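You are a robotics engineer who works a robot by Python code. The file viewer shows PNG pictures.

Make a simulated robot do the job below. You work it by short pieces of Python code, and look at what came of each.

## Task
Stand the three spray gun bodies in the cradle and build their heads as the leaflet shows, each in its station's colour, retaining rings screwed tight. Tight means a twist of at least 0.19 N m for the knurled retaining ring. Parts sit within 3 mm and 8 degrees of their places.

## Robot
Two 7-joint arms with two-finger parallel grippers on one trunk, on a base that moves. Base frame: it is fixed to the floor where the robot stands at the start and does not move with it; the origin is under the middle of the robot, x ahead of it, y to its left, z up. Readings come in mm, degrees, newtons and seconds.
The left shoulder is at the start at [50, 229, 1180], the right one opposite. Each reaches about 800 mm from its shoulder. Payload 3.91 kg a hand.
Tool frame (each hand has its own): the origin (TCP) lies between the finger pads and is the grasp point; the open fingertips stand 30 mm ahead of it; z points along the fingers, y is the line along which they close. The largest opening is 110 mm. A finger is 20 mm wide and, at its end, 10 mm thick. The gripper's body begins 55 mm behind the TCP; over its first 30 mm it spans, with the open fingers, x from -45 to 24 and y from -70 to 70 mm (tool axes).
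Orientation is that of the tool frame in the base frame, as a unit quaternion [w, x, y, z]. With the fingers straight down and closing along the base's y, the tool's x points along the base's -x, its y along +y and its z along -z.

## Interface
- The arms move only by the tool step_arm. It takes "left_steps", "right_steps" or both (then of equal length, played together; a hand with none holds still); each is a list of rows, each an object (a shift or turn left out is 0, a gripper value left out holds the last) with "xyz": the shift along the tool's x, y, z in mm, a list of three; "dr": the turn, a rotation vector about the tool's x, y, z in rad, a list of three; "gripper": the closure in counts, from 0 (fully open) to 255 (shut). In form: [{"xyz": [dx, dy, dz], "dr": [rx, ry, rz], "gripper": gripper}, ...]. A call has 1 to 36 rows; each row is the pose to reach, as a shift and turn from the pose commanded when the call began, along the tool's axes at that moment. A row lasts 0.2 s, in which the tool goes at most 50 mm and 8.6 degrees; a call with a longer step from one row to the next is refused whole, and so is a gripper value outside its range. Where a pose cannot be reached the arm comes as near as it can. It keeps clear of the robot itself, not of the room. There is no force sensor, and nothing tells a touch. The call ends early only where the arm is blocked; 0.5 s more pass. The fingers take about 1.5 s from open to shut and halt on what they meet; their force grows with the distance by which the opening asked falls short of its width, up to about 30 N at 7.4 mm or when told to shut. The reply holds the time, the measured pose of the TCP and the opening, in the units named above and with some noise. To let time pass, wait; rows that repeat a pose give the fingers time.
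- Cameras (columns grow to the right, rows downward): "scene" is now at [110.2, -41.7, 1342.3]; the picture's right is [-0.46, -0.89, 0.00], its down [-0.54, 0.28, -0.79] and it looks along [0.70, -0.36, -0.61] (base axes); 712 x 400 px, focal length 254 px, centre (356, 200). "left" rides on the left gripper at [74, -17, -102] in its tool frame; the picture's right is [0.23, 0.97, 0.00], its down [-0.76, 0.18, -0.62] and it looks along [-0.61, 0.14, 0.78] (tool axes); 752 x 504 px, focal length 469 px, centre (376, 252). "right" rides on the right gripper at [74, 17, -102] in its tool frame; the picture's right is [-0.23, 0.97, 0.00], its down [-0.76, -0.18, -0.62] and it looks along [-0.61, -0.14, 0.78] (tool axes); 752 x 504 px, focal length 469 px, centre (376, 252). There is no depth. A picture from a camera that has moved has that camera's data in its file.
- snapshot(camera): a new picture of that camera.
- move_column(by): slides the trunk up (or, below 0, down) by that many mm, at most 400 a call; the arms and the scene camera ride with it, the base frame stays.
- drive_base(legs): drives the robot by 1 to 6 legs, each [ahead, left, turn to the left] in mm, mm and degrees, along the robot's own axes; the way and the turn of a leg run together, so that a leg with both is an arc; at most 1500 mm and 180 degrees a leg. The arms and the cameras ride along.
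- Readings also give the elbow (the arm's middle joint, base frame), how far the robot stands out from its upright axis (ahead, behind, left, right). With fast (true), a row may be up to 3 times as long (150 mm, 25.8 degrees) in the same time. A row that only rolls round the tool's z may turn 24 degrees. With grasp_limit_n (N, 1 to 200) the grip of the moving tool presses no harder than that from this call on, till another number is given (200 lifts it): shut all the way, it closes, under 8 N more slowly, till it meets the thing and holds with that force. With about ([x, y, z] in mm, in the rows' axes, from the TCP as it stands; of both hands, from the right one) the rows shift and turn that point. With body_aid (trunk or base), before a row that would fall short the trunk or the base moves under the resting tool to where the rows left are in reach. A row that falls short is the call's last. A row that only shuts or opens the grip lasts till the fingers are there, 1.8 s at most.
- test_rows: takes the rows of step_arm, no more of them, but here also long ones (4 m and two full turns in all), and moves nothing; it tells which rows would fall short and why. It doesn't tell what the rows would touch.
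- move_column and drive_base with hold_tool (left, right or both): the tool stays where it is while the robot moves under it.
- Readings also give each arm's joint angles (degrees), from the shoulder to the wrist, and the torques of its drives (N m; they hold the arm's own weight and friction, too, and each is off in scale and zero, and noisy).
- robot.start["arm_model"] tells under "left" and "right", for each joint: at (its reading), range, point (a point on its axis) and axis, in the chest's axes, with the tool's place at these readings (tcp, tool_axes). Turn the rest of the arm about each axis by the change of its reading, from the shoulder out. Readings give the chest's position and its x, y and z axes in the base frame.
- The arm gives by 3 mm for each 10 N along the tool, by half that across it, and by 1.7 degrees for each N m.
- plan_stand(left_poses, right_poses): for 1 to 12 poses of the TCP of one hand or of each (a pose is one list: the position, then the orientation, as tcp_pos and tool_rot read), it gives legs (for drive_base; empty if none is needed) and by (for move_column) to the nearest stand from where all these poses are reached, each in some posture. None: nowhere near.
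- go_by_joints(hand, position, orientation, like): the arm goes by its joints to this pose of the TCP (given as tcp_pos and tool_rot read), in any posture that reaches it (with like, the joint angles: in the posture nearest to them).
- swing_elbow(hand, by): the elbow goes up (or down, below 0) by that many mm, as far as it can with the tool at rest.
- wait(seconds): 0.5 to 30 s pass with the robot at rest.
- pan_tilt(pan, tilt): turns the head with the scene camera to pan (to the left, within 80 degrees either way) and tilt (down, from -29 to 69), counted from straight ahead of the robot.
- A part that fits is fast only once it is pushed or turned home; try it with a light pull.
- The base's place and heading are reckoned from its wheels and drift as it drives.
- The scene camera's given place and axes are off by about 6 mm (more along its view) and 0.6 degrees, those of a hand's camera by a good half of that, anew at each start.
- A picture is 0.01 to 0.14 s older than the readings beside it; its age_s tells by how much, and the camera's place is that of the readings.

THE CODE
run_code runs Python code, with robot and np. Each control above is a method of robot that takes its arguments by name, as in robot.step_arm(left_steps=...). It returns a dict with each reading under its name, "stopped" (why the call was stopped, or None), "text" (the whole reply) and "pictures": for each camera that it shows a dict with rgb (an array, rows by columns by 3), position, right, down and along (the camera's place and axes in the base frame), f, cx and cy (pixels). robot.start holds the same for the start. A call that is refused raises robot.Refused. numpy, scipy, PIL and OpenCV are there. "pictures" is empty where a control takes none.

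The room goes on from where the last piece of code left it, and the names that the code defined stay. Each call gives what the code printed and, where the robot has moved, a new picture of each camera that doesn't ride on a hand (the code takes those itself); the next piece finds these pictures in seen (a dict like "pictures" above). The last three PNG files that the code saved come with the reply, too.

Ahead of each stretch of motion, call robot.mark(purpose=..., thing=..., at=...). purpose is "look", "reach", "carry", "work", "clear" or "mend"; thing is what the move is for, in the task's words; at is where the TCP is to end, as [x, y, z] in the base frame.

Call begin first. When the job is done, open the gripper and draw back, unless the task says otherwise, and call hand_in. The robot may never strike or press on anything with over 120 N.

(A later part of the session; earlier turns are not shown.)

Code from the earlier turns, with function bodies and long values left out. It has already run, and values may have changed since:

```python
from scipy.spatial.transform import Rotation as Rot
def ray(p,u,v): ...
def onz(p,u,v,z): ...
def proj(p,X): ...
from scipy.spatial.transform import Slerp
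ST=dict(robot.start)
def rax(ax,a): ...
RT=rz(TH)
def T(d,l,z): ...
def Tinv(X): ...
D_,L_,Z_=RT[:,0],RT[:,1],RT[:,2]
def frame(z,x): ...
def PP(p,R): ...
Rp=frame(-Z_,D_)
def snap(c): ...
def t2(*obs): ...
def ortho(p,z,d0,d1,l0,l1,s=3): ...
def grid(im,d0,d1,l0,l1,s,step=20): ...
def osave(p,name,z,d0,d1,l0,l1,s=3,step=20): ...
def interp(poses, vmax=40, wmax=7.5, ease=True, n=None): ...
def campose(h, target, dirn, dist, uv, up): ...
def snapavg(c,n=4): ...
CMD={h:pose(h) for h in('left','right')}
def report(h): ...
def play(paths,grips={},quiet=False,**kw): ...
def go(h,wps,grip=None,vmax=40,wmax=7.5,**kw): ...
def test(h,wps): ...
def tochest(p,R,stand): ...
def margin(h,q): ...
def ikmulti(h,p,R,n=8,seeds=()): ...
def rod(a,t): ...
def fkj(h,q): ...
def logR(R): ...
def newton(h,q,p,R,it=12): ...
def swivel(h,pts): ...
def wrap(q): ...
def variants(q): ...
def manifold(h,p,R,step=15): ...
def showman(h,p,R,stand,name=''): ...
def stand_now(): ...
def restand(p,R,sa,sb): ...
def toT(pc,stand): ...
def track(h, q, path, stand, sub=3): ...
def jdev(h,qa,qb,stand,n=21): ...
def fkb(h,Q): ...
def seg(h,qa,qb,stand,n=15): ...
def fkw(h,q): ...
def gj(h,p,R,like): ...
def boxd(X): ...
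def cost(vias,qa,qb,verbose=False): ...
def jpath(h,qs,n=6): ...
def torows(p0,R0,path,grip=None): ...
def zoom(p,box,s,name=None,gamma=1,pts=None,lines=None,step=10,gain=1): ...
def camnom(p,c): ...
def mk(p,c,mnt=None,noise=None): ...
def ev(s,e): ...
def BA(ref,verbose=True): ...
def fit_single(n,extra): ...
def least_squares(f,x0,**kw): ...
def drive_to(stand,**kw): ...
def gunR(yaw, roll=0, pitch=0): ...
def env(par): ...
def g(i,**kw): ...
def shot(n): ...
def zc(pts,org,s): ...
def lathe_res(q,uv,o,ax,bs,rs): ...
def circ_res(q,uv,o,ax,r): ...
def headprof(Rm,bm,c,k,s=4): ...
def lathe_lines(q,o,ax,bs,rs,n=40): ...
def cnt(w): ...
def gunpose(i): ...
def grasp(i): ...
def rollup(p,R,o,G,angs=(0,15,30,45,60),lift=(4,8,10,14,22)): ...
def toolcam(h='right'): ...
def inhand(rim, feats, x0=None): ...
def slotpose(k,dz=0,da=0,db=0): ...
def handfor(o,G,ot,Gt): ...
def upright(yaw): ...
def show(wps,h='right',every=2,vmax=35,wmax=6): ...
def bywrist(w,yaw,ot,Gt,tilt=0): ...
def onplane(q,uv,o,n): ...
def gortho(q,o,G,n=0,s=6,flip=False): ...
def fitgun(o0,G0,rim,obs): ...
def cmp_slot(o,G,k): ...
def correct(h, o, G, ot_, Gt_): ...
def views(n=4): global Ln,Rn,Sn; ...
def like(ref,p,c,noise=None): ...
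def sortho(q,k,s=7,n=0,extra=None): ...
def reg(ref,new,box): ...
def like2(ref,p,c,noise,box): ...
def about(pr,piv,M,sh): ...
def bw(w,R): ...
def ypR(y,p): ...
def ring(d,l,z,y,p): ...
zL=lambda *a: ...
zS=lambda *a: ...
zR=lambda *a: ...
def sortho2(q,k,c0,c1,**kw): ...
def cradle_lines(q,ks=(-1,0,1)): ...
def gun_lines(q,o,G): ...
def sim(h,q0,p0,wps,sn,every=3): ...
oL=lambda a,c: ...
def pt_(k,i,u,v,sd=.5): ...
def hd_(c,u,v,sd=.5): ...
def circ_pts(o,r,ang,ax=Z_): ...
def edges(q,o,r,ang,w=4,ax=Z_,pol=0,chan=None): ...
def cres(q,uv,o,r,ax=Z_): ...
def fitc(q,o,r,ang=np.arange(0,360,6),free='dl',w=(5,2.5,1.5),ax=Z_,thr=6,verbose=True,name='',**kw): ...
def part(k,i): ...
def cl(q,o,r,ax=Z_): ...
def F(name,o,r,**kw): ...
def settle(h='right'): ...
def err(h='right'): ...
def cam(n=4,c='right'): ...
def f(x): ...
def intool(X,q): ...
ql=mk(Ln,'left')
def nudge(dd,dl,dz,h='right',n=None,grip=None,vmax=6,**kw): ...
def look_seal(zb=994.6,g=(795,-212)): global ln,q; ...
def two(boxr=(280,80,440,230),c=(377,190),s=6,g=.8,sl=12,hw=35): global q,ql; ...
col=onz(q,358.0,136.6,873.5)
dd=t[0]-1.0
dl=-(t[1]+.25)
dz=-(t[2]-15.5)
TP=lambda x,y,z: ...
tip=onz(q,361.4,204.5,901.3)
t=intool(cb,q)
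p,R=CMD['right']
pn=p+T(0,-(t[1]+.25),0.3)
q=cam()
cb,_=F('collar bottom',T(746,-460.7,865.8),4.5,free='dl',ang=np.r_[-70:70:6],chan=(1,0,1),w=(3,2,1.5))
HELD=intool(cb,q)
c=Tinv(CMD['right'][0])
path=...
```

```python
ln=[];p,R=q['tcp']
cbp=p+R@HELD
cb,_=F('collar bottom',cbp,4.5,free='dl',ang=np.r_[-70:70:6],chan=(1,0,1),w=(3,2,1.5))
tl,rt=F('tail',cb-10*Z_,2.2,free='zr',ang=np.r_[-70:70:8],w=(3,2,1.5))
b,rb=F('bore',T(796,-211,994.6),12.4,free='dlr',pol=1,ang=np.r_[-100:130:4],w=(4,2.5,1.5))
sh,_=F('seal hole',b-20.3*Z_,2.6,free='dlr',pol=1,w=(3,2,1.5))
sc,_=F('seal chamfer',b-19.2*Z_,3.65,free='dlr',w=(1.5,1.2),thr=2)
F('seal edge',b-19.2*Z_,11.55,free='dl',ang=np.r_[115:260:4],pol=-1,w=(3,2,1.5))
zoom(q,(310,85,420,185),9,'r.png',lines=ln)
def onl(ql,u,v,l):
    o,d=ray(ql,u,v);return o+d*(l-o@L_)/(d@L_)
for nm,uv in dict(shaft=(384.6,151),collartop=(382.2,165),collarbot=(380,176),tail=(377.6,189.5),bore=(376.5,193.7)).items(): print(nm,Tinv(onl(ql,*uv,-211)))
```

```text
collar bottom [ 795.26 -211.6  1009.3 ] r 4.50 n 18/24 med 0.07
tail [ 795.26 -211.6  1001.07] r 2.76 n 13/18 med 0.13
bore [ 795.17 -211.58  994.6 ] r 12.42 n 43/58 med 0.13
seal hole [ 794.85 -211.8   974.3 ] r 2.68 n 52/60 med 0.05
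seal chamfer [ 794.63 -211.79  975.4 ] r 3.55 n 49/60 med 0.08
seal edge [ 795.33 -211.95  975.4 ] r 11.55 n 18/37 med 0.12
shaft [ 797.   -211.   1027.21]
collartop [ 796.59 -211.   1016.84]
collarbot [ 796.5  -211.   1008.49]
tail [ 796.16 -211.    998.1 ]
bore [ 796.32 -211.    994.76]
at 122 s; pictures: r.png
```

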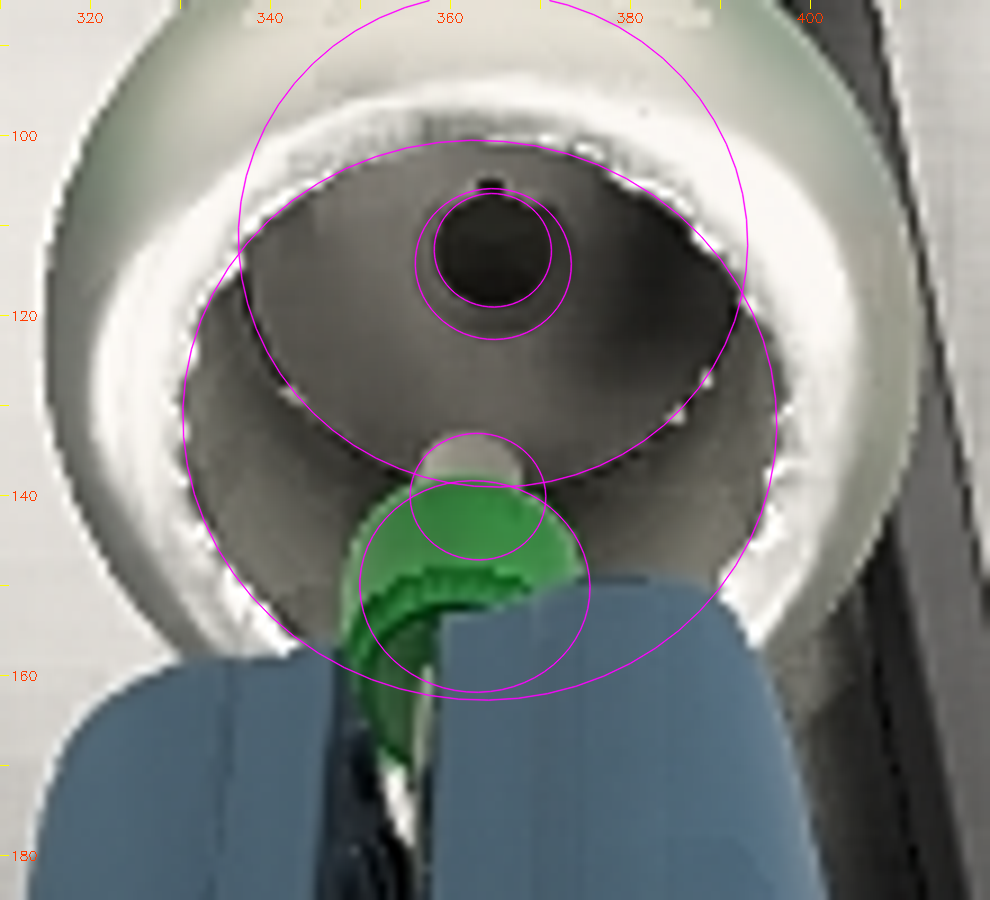

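```python
p,R=CMD['right']
path=interp([(p,R),(p+T(0,-.45,-8),R),(p+T(0,-.45,-19),R)],7,ease=False)+interp([(p+T(0,-.45,-19),R),(p+T(0,-.45,-31),R)],3,ease=False)
play({'right':path});settle();report('right')
two(c=(377,180),hw=45)
```

```text
right t=123.3 T [ 796.01 -211.15 1028.5 ] meas-cmd [ 0.41 -1.2   0.5 ] [-0.11 -0.02  0.11] w 1.9 q [110.7, 23.7, -110.3, 91.0, -71.0, 78.7, 56.5] tq [12.45, 0.47, 4.77, -1.77, -0.16, -0.22, 0.23] elb [ 620.01 -447.   1273.4 ] chest 1175.2
right t=123.8 T [ 795.98 -211.05 1028.4 ] meas-cmd [ 0.38 -1.1   0.4 ] [-0.09 -0.13  0.11] w 1.9 q [110.7, 23.7, -110.3, 91.0, -71.1, 78.7, 56.5] tq [12.88, 0.67, 4.9, -2.01, 0.0, -0.01, 0.2] elb [ 620.01 -447.   1273.4 ] chest 1175.1
at 124 s; pictures: scene, two.png
```

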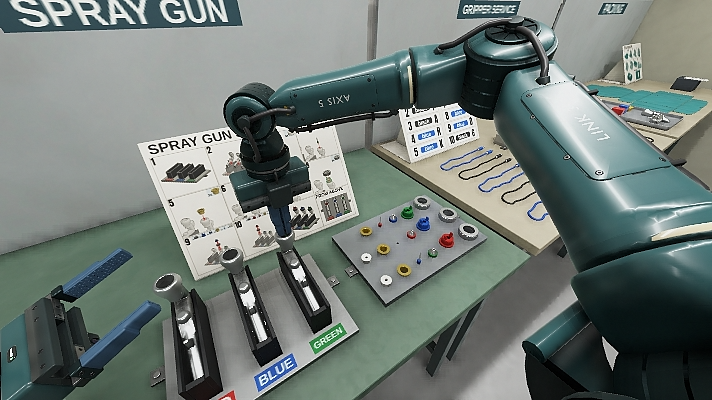

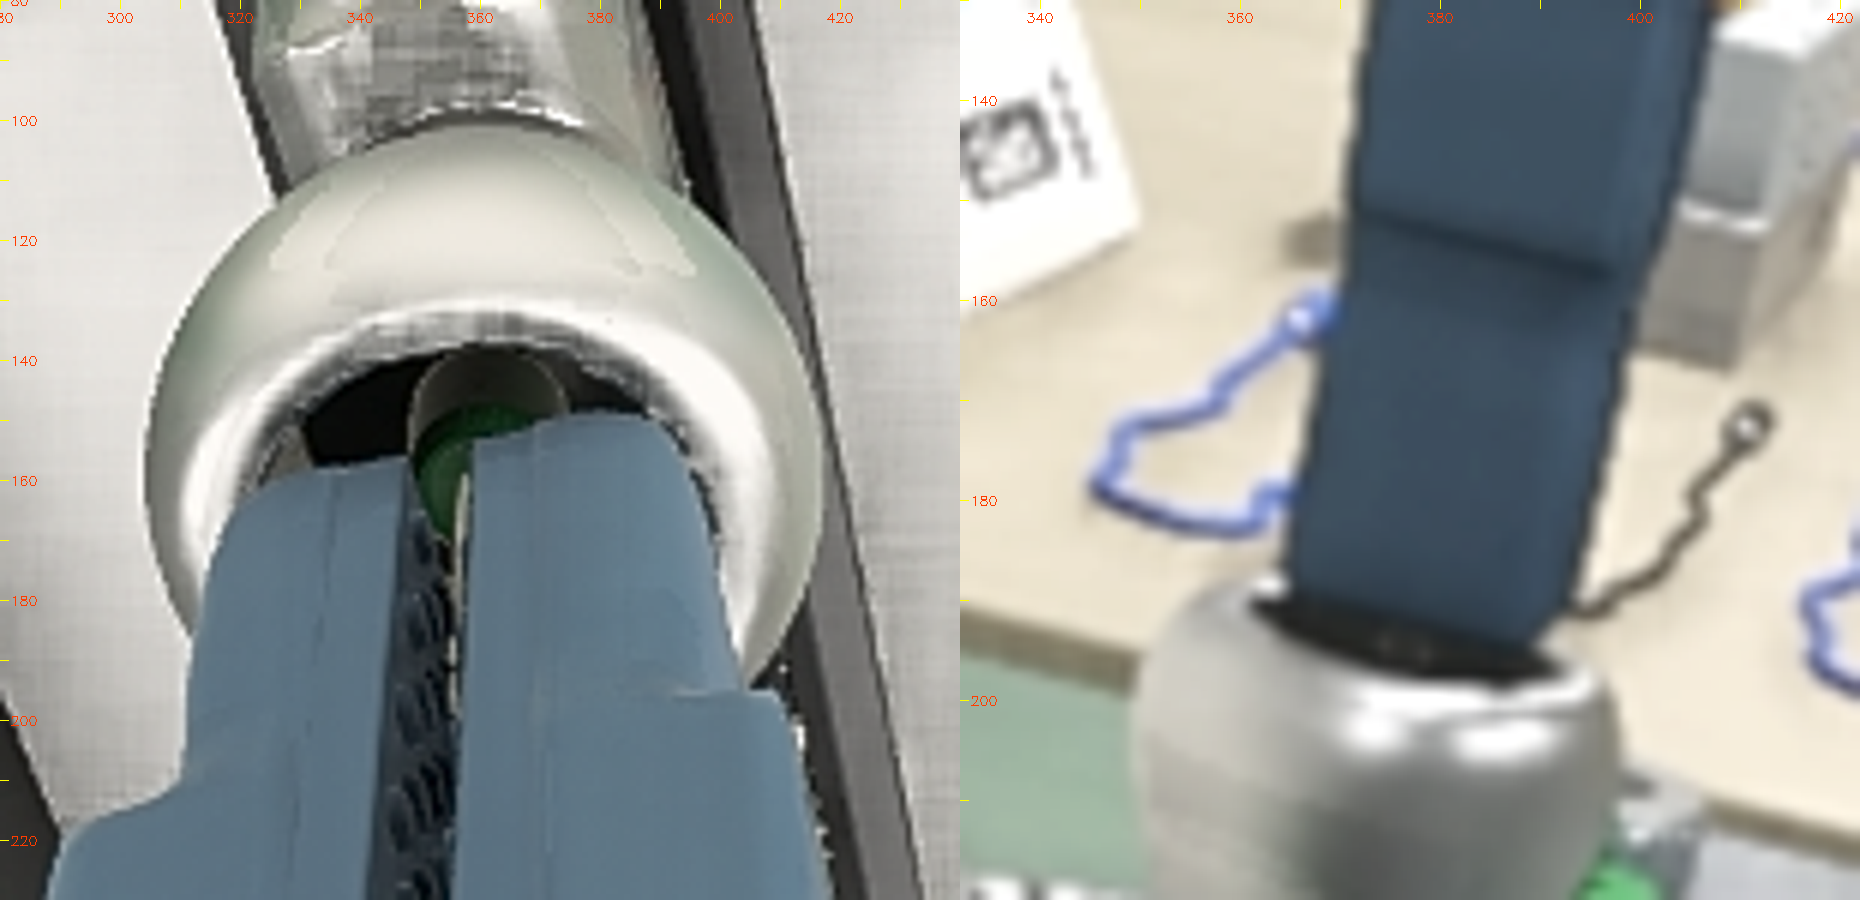

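```python
AM=robot.start['arm_model']
print(str(AM['right'])[:900])
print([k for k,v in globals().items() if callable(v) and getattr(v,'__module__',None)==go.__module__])
T0=np.array(ST['right_joint torques'])
robot.mark(purpose='work',thing='green needle, pressed home in the seal',at=[float(x) for x in T(796,-211,1026)])
nudge(0,0,-3.5,n=2);settle();report('right')
two(c=(377,180),hw=45)
```

```text
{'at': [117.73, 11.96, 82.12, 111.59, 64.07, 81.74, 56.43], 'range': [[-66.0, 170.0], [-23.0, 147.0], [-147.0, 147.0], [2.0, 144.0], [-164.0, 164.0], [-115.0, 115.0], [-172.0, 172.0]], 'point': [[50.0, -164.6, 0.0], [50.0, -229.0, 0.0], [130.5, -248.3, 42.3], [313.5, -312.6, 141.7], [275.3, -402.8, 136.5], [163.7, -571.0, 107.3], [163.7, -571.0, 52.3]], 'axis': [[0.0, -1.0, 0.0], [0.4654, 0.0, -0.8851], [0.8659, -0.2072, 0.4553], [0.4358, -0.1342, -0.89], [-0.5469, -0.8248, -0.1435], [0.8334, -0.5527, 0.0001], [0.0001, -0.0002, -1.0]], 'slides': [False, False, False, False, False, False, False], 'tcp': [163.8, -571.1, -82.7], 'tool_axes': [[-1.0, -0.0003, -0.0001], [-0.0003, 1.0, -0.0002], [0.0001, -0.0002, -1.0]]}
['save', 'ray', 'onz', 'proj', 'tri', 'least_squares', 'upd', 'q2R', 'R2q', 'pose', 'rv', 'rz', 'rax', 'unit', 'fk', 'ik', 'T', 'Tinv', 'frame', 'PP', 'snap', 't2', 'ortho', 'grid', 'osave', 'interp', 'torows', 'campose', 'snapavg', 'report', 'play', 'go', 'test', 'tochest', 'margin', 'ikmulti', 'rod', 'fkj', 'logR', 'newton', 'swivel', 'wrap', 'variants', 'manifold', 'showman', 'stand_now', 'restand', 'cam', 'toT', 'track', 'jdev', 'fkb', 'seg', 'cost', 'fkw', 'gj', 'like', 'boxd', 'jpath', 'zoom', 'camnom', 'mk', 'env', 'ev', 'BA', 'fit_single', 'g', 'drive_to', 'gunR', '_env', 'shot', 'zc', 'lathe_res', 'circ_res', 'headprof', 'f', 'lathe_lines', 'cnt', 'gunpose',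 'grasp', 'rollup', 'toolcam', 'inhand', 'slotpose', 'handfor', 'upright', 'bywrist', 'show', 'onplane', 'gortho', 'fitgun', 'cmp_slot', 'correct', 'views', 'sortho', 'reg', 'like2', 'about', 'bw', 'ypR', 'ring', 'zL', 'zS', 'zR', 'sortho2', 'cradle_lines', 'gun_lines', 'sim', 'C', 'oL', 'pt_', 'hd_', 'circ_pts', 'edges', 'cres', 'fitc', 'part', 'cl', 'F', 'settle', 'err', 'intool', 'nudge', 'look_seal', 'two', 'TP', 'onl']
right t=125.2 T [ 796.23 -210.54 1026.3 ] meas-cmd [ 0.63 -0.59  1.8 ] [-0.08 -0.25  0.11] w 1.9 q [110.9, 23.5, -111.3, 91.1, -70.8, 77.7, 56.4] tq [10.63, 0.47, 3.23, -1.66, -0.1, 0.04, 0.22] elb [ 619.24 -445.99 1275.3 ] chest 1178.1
at 125 s; pictures: scene, two.png
```

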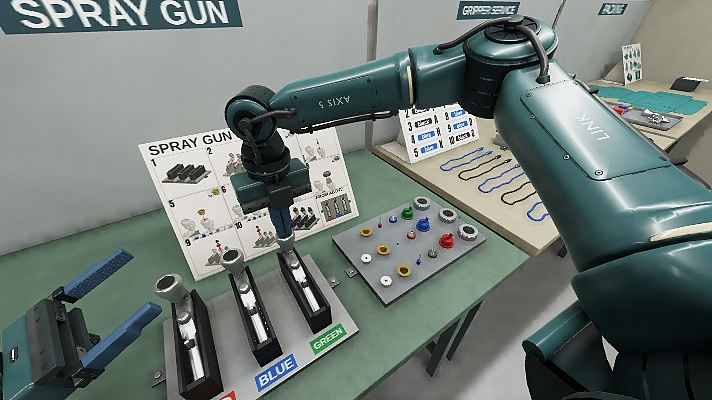

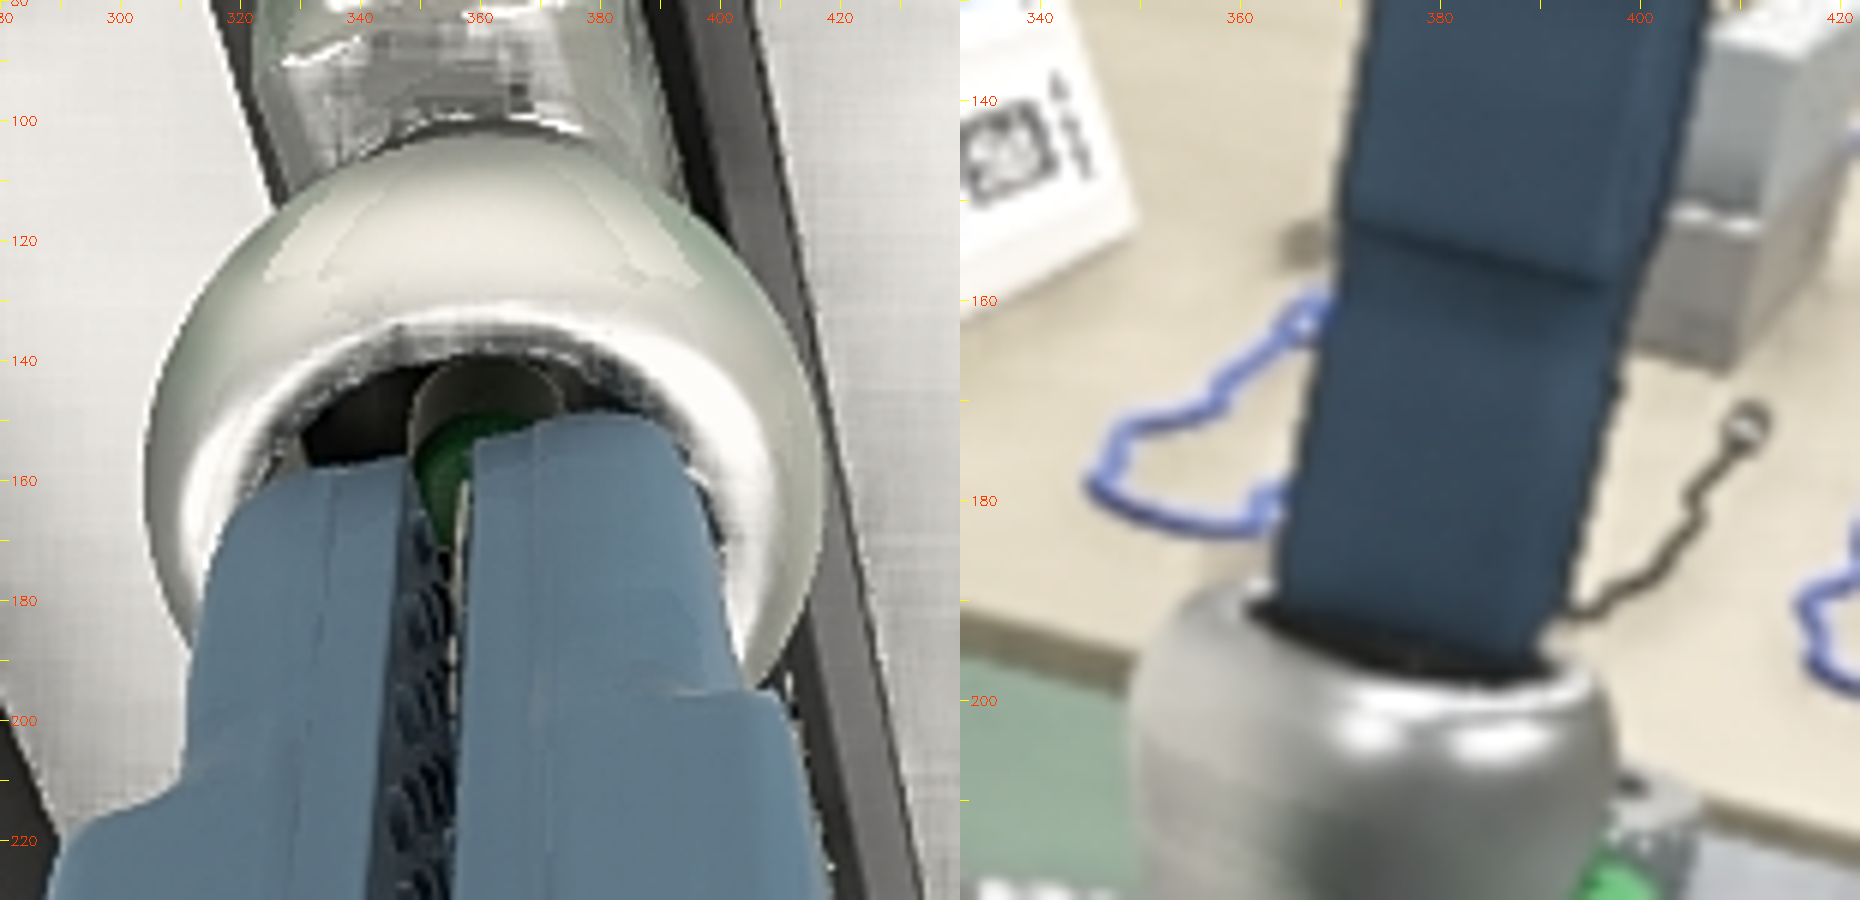

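```python
def jac(h='right'):
    m=AM[h];qa=np.array(ST[h+'_joint angles'])-np.array(m['at'])
    Rm=np.eye(3);t=np.zeros(3);ax=[];pt=[]
    for i in range(7):
        a=Rm@np.array(m['axis'][i]);p=Rm@np.array(m['point'][i])+t;ax.append(a);pt.append(p)
        Q=rax(a,qa[i]);t=p+Q@(t-p);Rm=Q@Rm
    tcp=Rm@np.array(m['tcp'])+t
    C_=np.array(ST['chest axes']).T
    J=np.array([np.r_[RT.T@C_@np.cross(a,tcp-p)/1000,RT.T@C_@a] for a,p in zip(ax,pt)])
    return J
SIG=np.array([.25,.3,.12,.12,.04,.04,.02])
def tq(n=1,h='right'):
    return np.array(ST[h+'_joint torques'])
def force(t0,t1=None,off=40):
    # force on the hand (d,l,z) from a change of torques, acting `off` mm below the TCP
    t1=tq() if t1 is None else t1
    J=jac();r=np.array([0,0,-off/1000]);A=J[:,:3]+np.cross(J[:,3:],r)
    f=np.linalg.lstsq(A/SIG[:,None],-(t1-t0)/SIG,rcond=None)[0];return np.round(f,1)
TQG=np.array([14.1,1.2,5.48,-2.33,-.05,0,.19])
print(force(TQG),force(TQG,T0))
qa=q
nudge(0,0,4.5,n=2);settle();report('right');print(force(TQG))
two(c=(377,180),hw=45)
```

```text
[-0.1  0.2  7.6] [ 0.2 -0.2  2.4]
right t=126.2 T [ 796.04 -210.93 1026.2 ] meas-cmd [ 0.44 -0.98 -2.8 ] [-0.13  0.09  0.11] w 1.9 q [111.0, 23.5, -111.3, 91.1, -70.7, 77.9, 56.4] tq [13.63, 0.53, 5.5, -2.25, -0.08, -0.02, 0.18] elb [ 619.24 -445.99 1275.3 ] chest 1178.1
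[-0.1 -0.2  0.5]
at 126 s; pictures: scene, two.png
```

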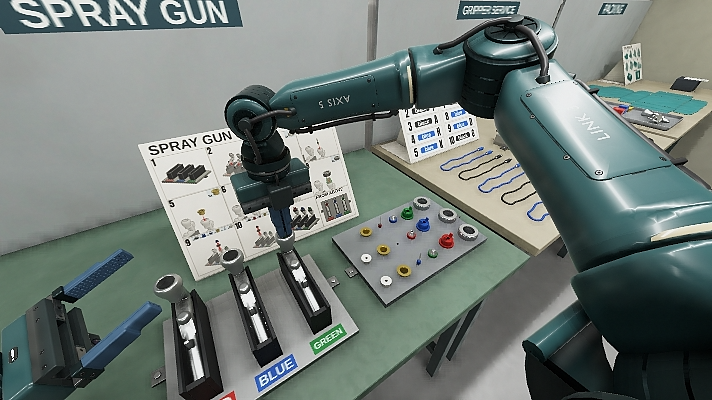

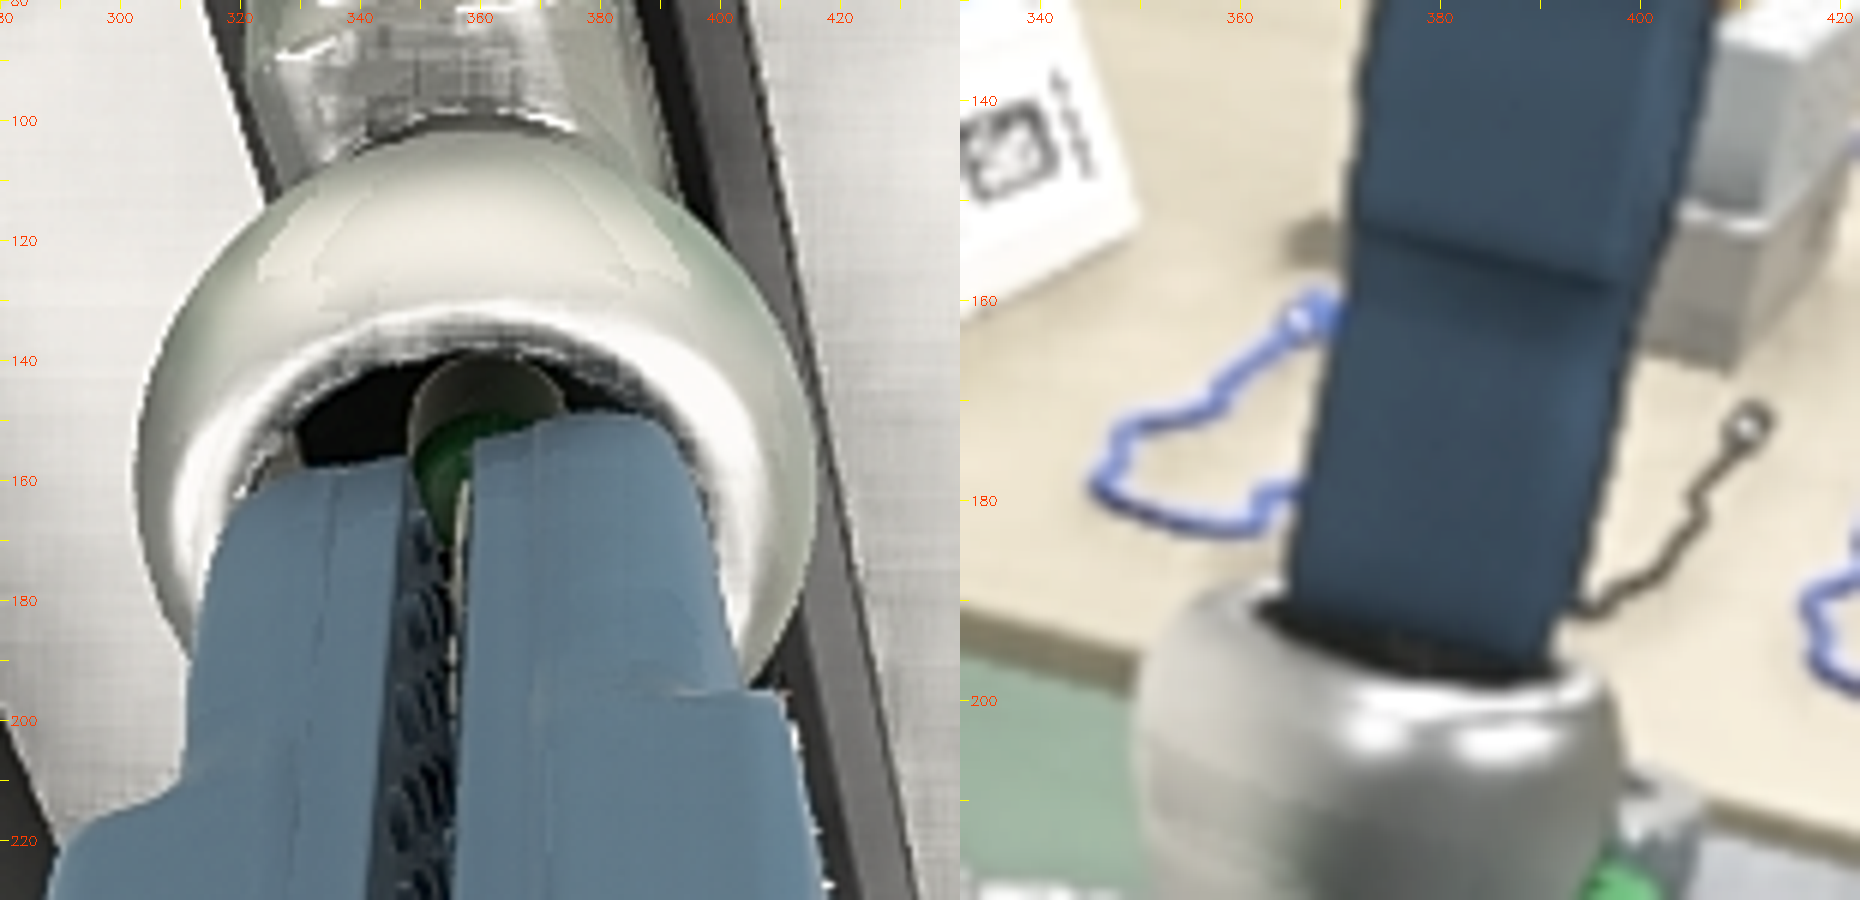

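```python
nudge(0,0,3,n=1);settle();report('right');print(force(TQG))
two(c=(377,180),hw=45)
```

```text
right t=127.2 T [ 795.98 -210.74 1030.5 ] meas-cmd [ 0.38 -0.79 -1.5 ] [-0.13  0.09  0.11] w 1.9 q [111.2, 23.6, -111.1, 91.0, -70.5, 78.2, 56.3] tq [13.78, 1.26, 5.45, -2.05, -0.06, -0.01, 0.2] elb [ 615.48 -446.76 1277.1 ] chest 1178.1
[ 0.1 -0.1  0.5]
at 127 s; pictures: scene, two.png
```

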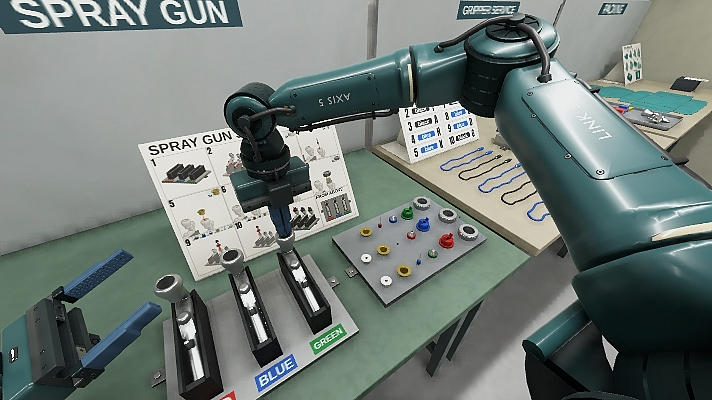

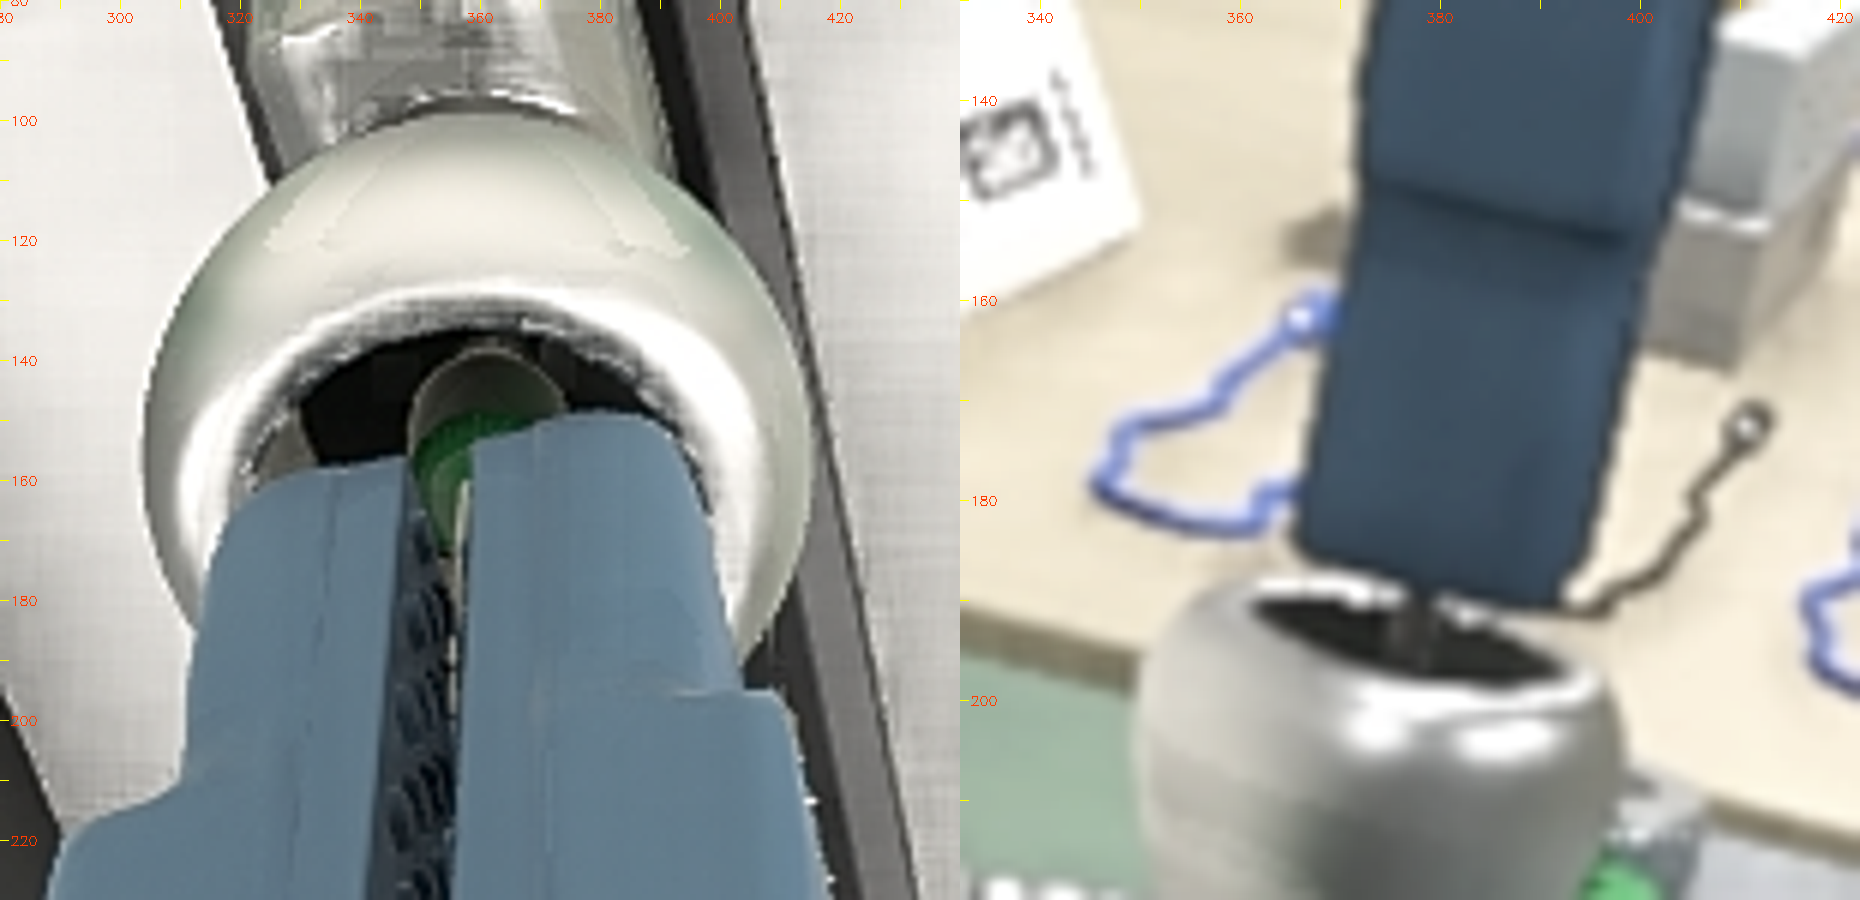

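```python
robot.mark(purpose='carry',thing='green needle, set back on the seal',at=[float(x) for x in T(796,-211,1026.5)])
nudge(0,0,-4.5,n=2);report('right');print(force(TQG))
robot.mark(purpose='clear',thing='green needle',at=[float(x) for x in T(796,-211,1048)])
p,R=CMD['right']
play({'right':[(p,R)]},{'right':cnt(16)})
play({'right':interp([(p,R),(p+T(0,0,22),R)],8,ease=False)},{'right':cnt(42)})
two(c=(377,180),hw=45)
```

```text
right t=128.0 T [ 795.95 -210.96 1027.8 ] meas-cmd [ 0.35 -1.01  0.3 ] [-0.11 -0.02  0.11] w 1.9 q [110.9, 23.6, -111.2, 91.1, -70.8, 77.9, 56.4] tq [13.43, 0.81, 4.99, -1.85, -0.01, 0.03, 0.21] elb [ 617.57 -446.36 1276.  ] chest 1178.2
[ 0.3 -0.1  1.7]
right t=128.8 T [ 795.45 -211.66 1025.7 ] meas-cmd [-0.15 -1.71 -1.8 ] [-0.13  0.09  0.11] w 15.8 q [110.8, 23.6, -111.3, 91.2, -70.9, 77.8, 56.4] tq [13.81, 0.88, 5.54, -2.18, -0.07, 0.01, 0.19] elb [ 617.17 -444.59 1271.8 ] chest 1178.1
right t=129.8 T [ 795.41 -211.56 1048.3 ] meas-cmd [-0.19 -1.61 -1.2 ] [-0.13  0.09  0.11] w 41.9 q [112.7, 23.7, -109.9, 90.4, -69.2, 80.3, 55.8] tq [14.25, 1.19, 5.71, -2.51, -0.01, 0.06, 0.18] elb [ 612.44 -445.9  1284.3 ] chest 1178.1
at 130 s; pictures: scene, two.png
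```

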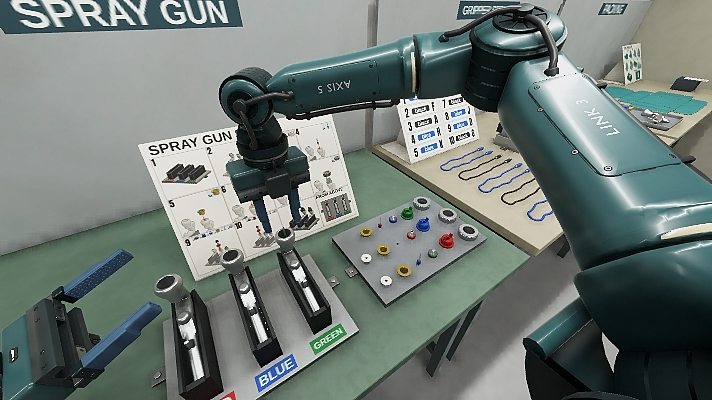

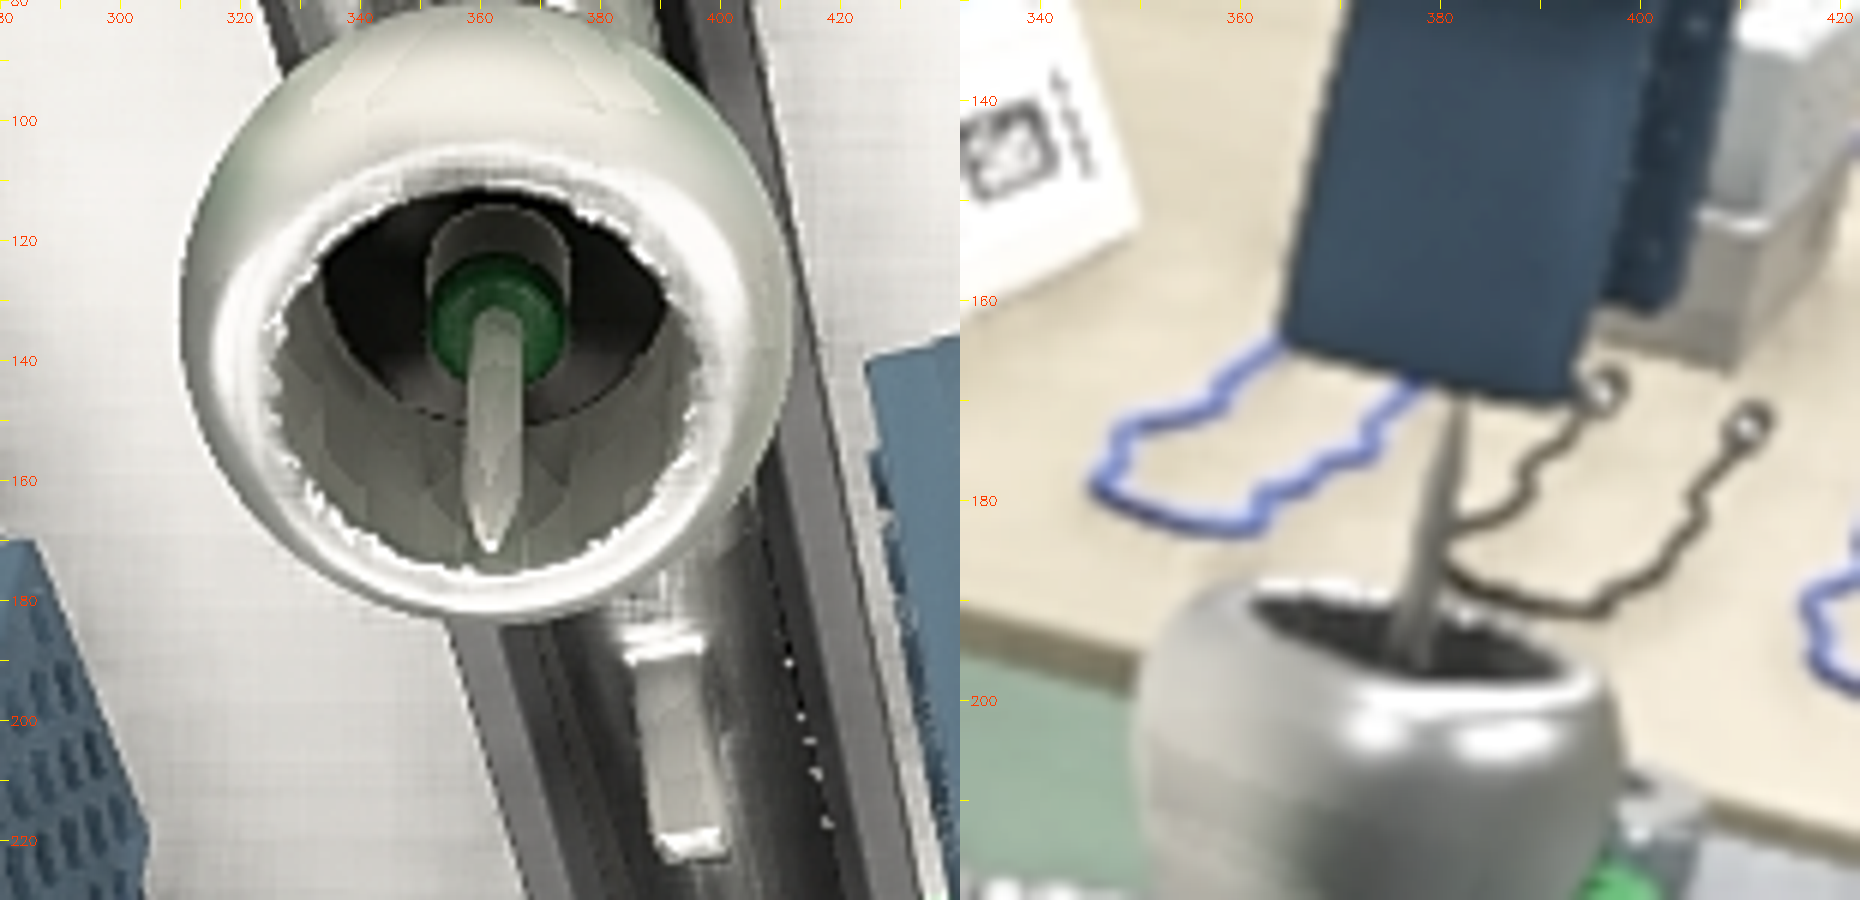

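```python
def to_tray(d,l,z,w,R=None,zs=1046):
    R=Rp if R is None else R
    c=Tinv(CMD['right'][0]);R0=CMD['right'][1]
    sl=Slerp([0,1],Rot.from_matrix([R0,R]));Ri=lambda t:sl(t).as_matrix()
    zt=max(c[2],zs)
    l1=min(-285,c[1]-40) if c[1]<-150 else -270
    f=(l1-c[1])/(l-c[1])
    wps=[]
    if c[2]<zs-3: wps.append((T(c[0],c[1]-3,zs-2),R0))
    wps+=[(T(c[0]+(d-c[0])*f,l1,zt+2),Ri(f*.9)),(T(d+(c[0]-d)*.06,l+16,984),Ri(.97)),(T(d,l,945),R),(T(d,l,z+14),R)]
    path=interp([CMD['right']]+wps,38,ease=False)
    path+=[(T(d,l,z+6),R),(T(d,l,z+1.5),R),(T(d,l,z),R)]
    return play({'right':path},{'right':cnt(w)},quiet=True)
robot.mark(purpose='reach',thing='brass sleeve for the green gun',at=[float(x) for x in T(818,-415,898.5)])
to_tray(817.7,-413.6,898.6,39)
settle();report('right')
q=cam();ln=[]
o,r=F('flange',T(817.9,-415.5,872.0),15.55,free='dl',ang=np.r_[-60:60:5,120:240:5])
o2,r=F('bore',o,9.15,free='dlr')
print(intool(o,q))
zoom(q,(260,90,470,260),6,'r.png',lines=ln)
```

```text
right t=132.6 T [ 817.05 -414.47  899.  ] meas-cmd [-0.65 -0.87  0.4 ] [-0.13  0.09  0.11] w 38.9 q [97.3, 44.2, -118.2, 83.1, -81.6, 68.0, 30.4] tq [13.98, 0.42, 5.38, -1.28, -0.05, 0.03, 0.19] elb [ 566.47 -537.24 1199.5 ] chest 1178.1
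flange [ 816.89 -415.21  872.  ] r 15.55 n 46/48 med 0.12
bore [ 816.58 -415.18  872.  ] r 9.27 n 47/60 med 0.16
[-0.12  0.67 27.  ]
at 133 s; pictures: scene, r.png
```

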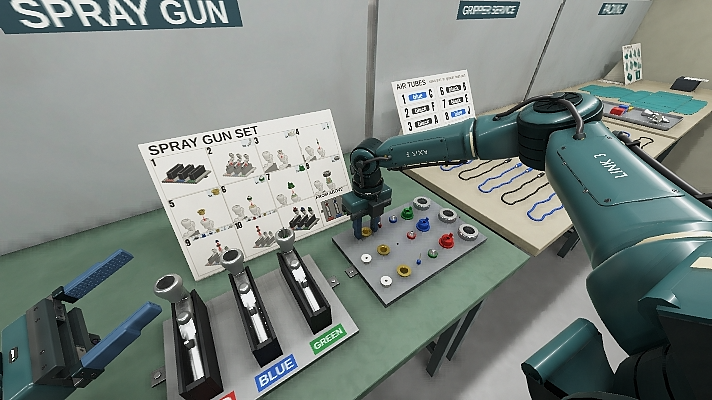

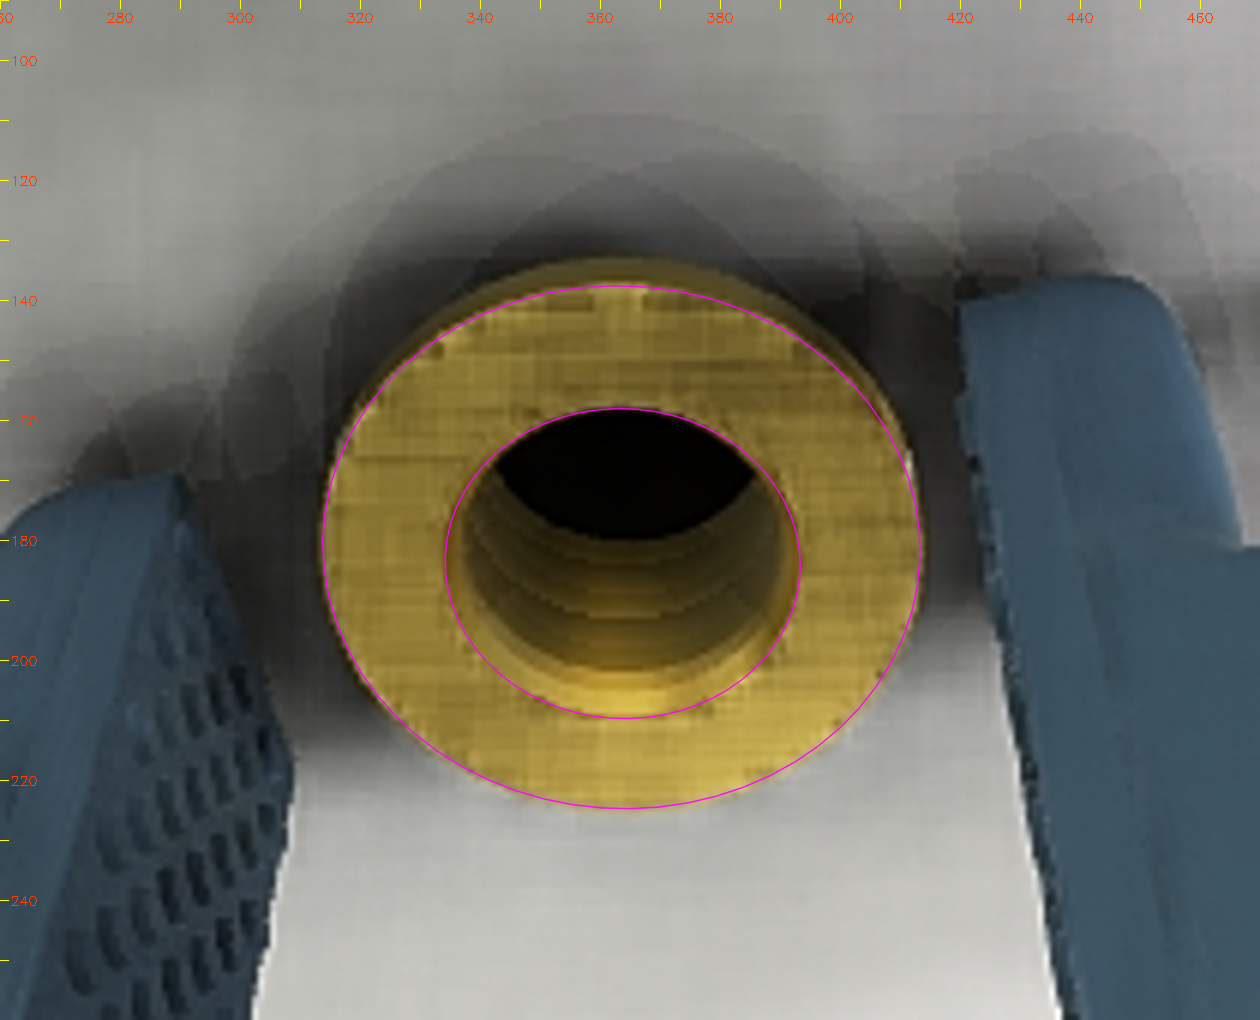

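```python
def close_on(dd,dl,dz,w,lim=15):
    p,R=CMD['right'];pn=p+T(dd,dl,dz)
    return play({'right':[(pn,R),(pn,R)]},{'right':[cnt(w),255]},grasp_limit_n=lim)
TQ0=tq()
close_on(0,-.9,-1.0,39,20);print(force(TQ0))
q=cam();ln=[]
o,r=F('flange',T(817,-415.3,872.0),15.55,free='dlr',ang=np.r_[-50:50:5,130:230:5])
o2,r=F('bore',o,9.15,free='dlr')
HELD=intool(o,q);print(HELD)
zoom(q,(260,90,470,260),6,'r.png',lines=ln)
```

```text
right t=133.6 T [ 816.28 -415.91  896.  ] meas-cmd [-1.42 -1.41 -1.6 ] [-0.11 -0.02 -0.  ] w 29.8 q [97.3, 44.4, -118.2, 83.1, -81.7, 67.9, 30.3] tq [13.75, 0.37, 5.27, -1.38, -0.06, -0.01, 0.19] elb [ 565.28 -538.71 1197.6 ] chest 1178.1
[-0.2  0.   0.6]
flange [ 817.87 -415.67  872.  ] r 15.40 n 39/40 med 0.03
bore [ 817.62 -415.59  872.  ] r 9.07 n 50/60 med 0.08
[ 1.58 -0.28 24.  ]
at 134 s; pictures: scene, r.png
```

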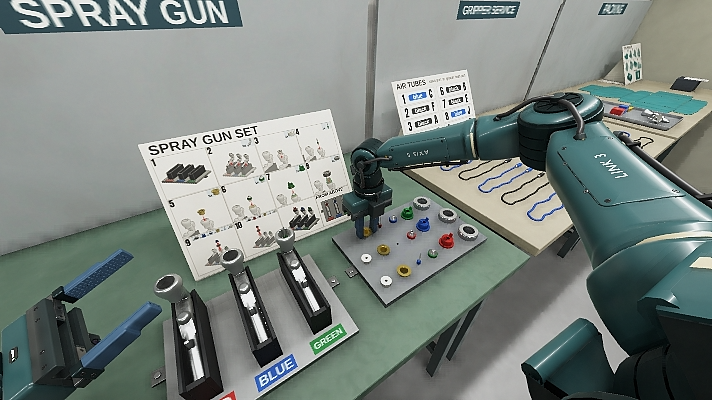

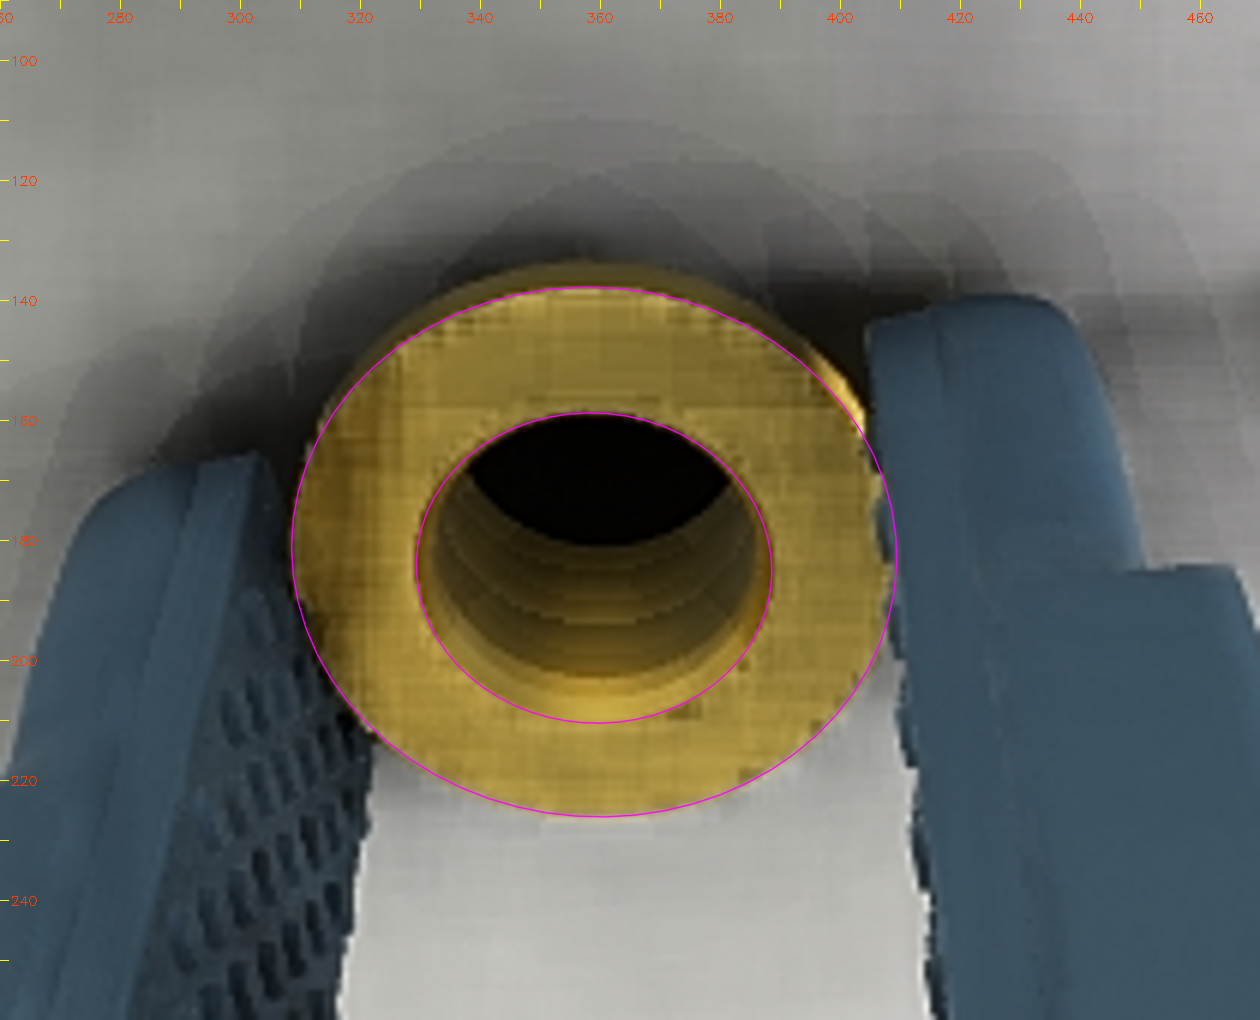

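```python
o,r=F('flange',o,15.55,free='dlz',ang=np.r_[-50:50:5,130:230:5]);HELD=intool(o,q);print(HELD)
QH=q
def to_gun(d,l,zpass,zend,lift=15,R=None,vl=6):
    R=Rp if R is None else R
    c=Tinv(CMD['right'][0]);R0=CMD['right'][1]
    sl=Slerp([0,1],Rot.from_matrix([R0,R]));Ri=lambda t:sl(t).as_matrix()
    path=interp([CMD['right'],(T(c[0],c[1],c[2]+lift),R0)],vl,ease=False)
    z1=max(c[2]+lift+22,zpass-110)
    f=lambda ll:c[0]+(d-c[0])*(ll-c[1])/(l-c[1])
    l2=min(c[1]+.45*(-275-c[1]),-310)
    wps=[(T(c[0],c[1]+1,z1),R0),(T(f(l2),l2,zpass-32),Ri(.45)),(T(f(-268),-268,zpass+4),Ri(.85))]
    if l>-200: wps.append((T(f(l-45),l-45,zpass+6),Ri(.95)))
    wps+=[(T(d,l-3,zpass+1),R),(T(d,l,zpass-7),R)]
    path+=interp([path[-1]]+wps,38)
    if zpass-7-zend>1: path+=interp([path[-1],(T(d,l,zend),R)],7,ease=False)
    return play({'right':path},quiet=True)
robot.mark(purpose='carry',thing='brass sleeve to the green gun',at=[float(x) for x in T(795,-210,1023)])
to_gun(795.9-HELD[0],-209.85,1070,1046,lift=20)
settle();report('right');TQG=tq()
two(boxr=(270,70,450,240),c=(377,180),hw=45,s=5.3)
```

```text
flange [ 817.19 -415.47  870.78] r 15.55 n 39/40 med 0.03
[ 0.9  -0.48 25.22]
right t=138.0 T [ 794.13 -210.   1046.7 ] meas-cmd [-0.86 -0.15  0.7 ] [-0.13  0.09 -0.  ] w 29.8 q [112.8, 23.7, -110.3, 90.7, -69.1, 79.8, 55.9] tq [13.83, 1.28, 5.44, -2.33, -0.04, 0.01, 0.19] elb [ 614.31 -443.67 1284.8 ] chest 1176.3
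at 138 s; pictures: scene, two.png
```

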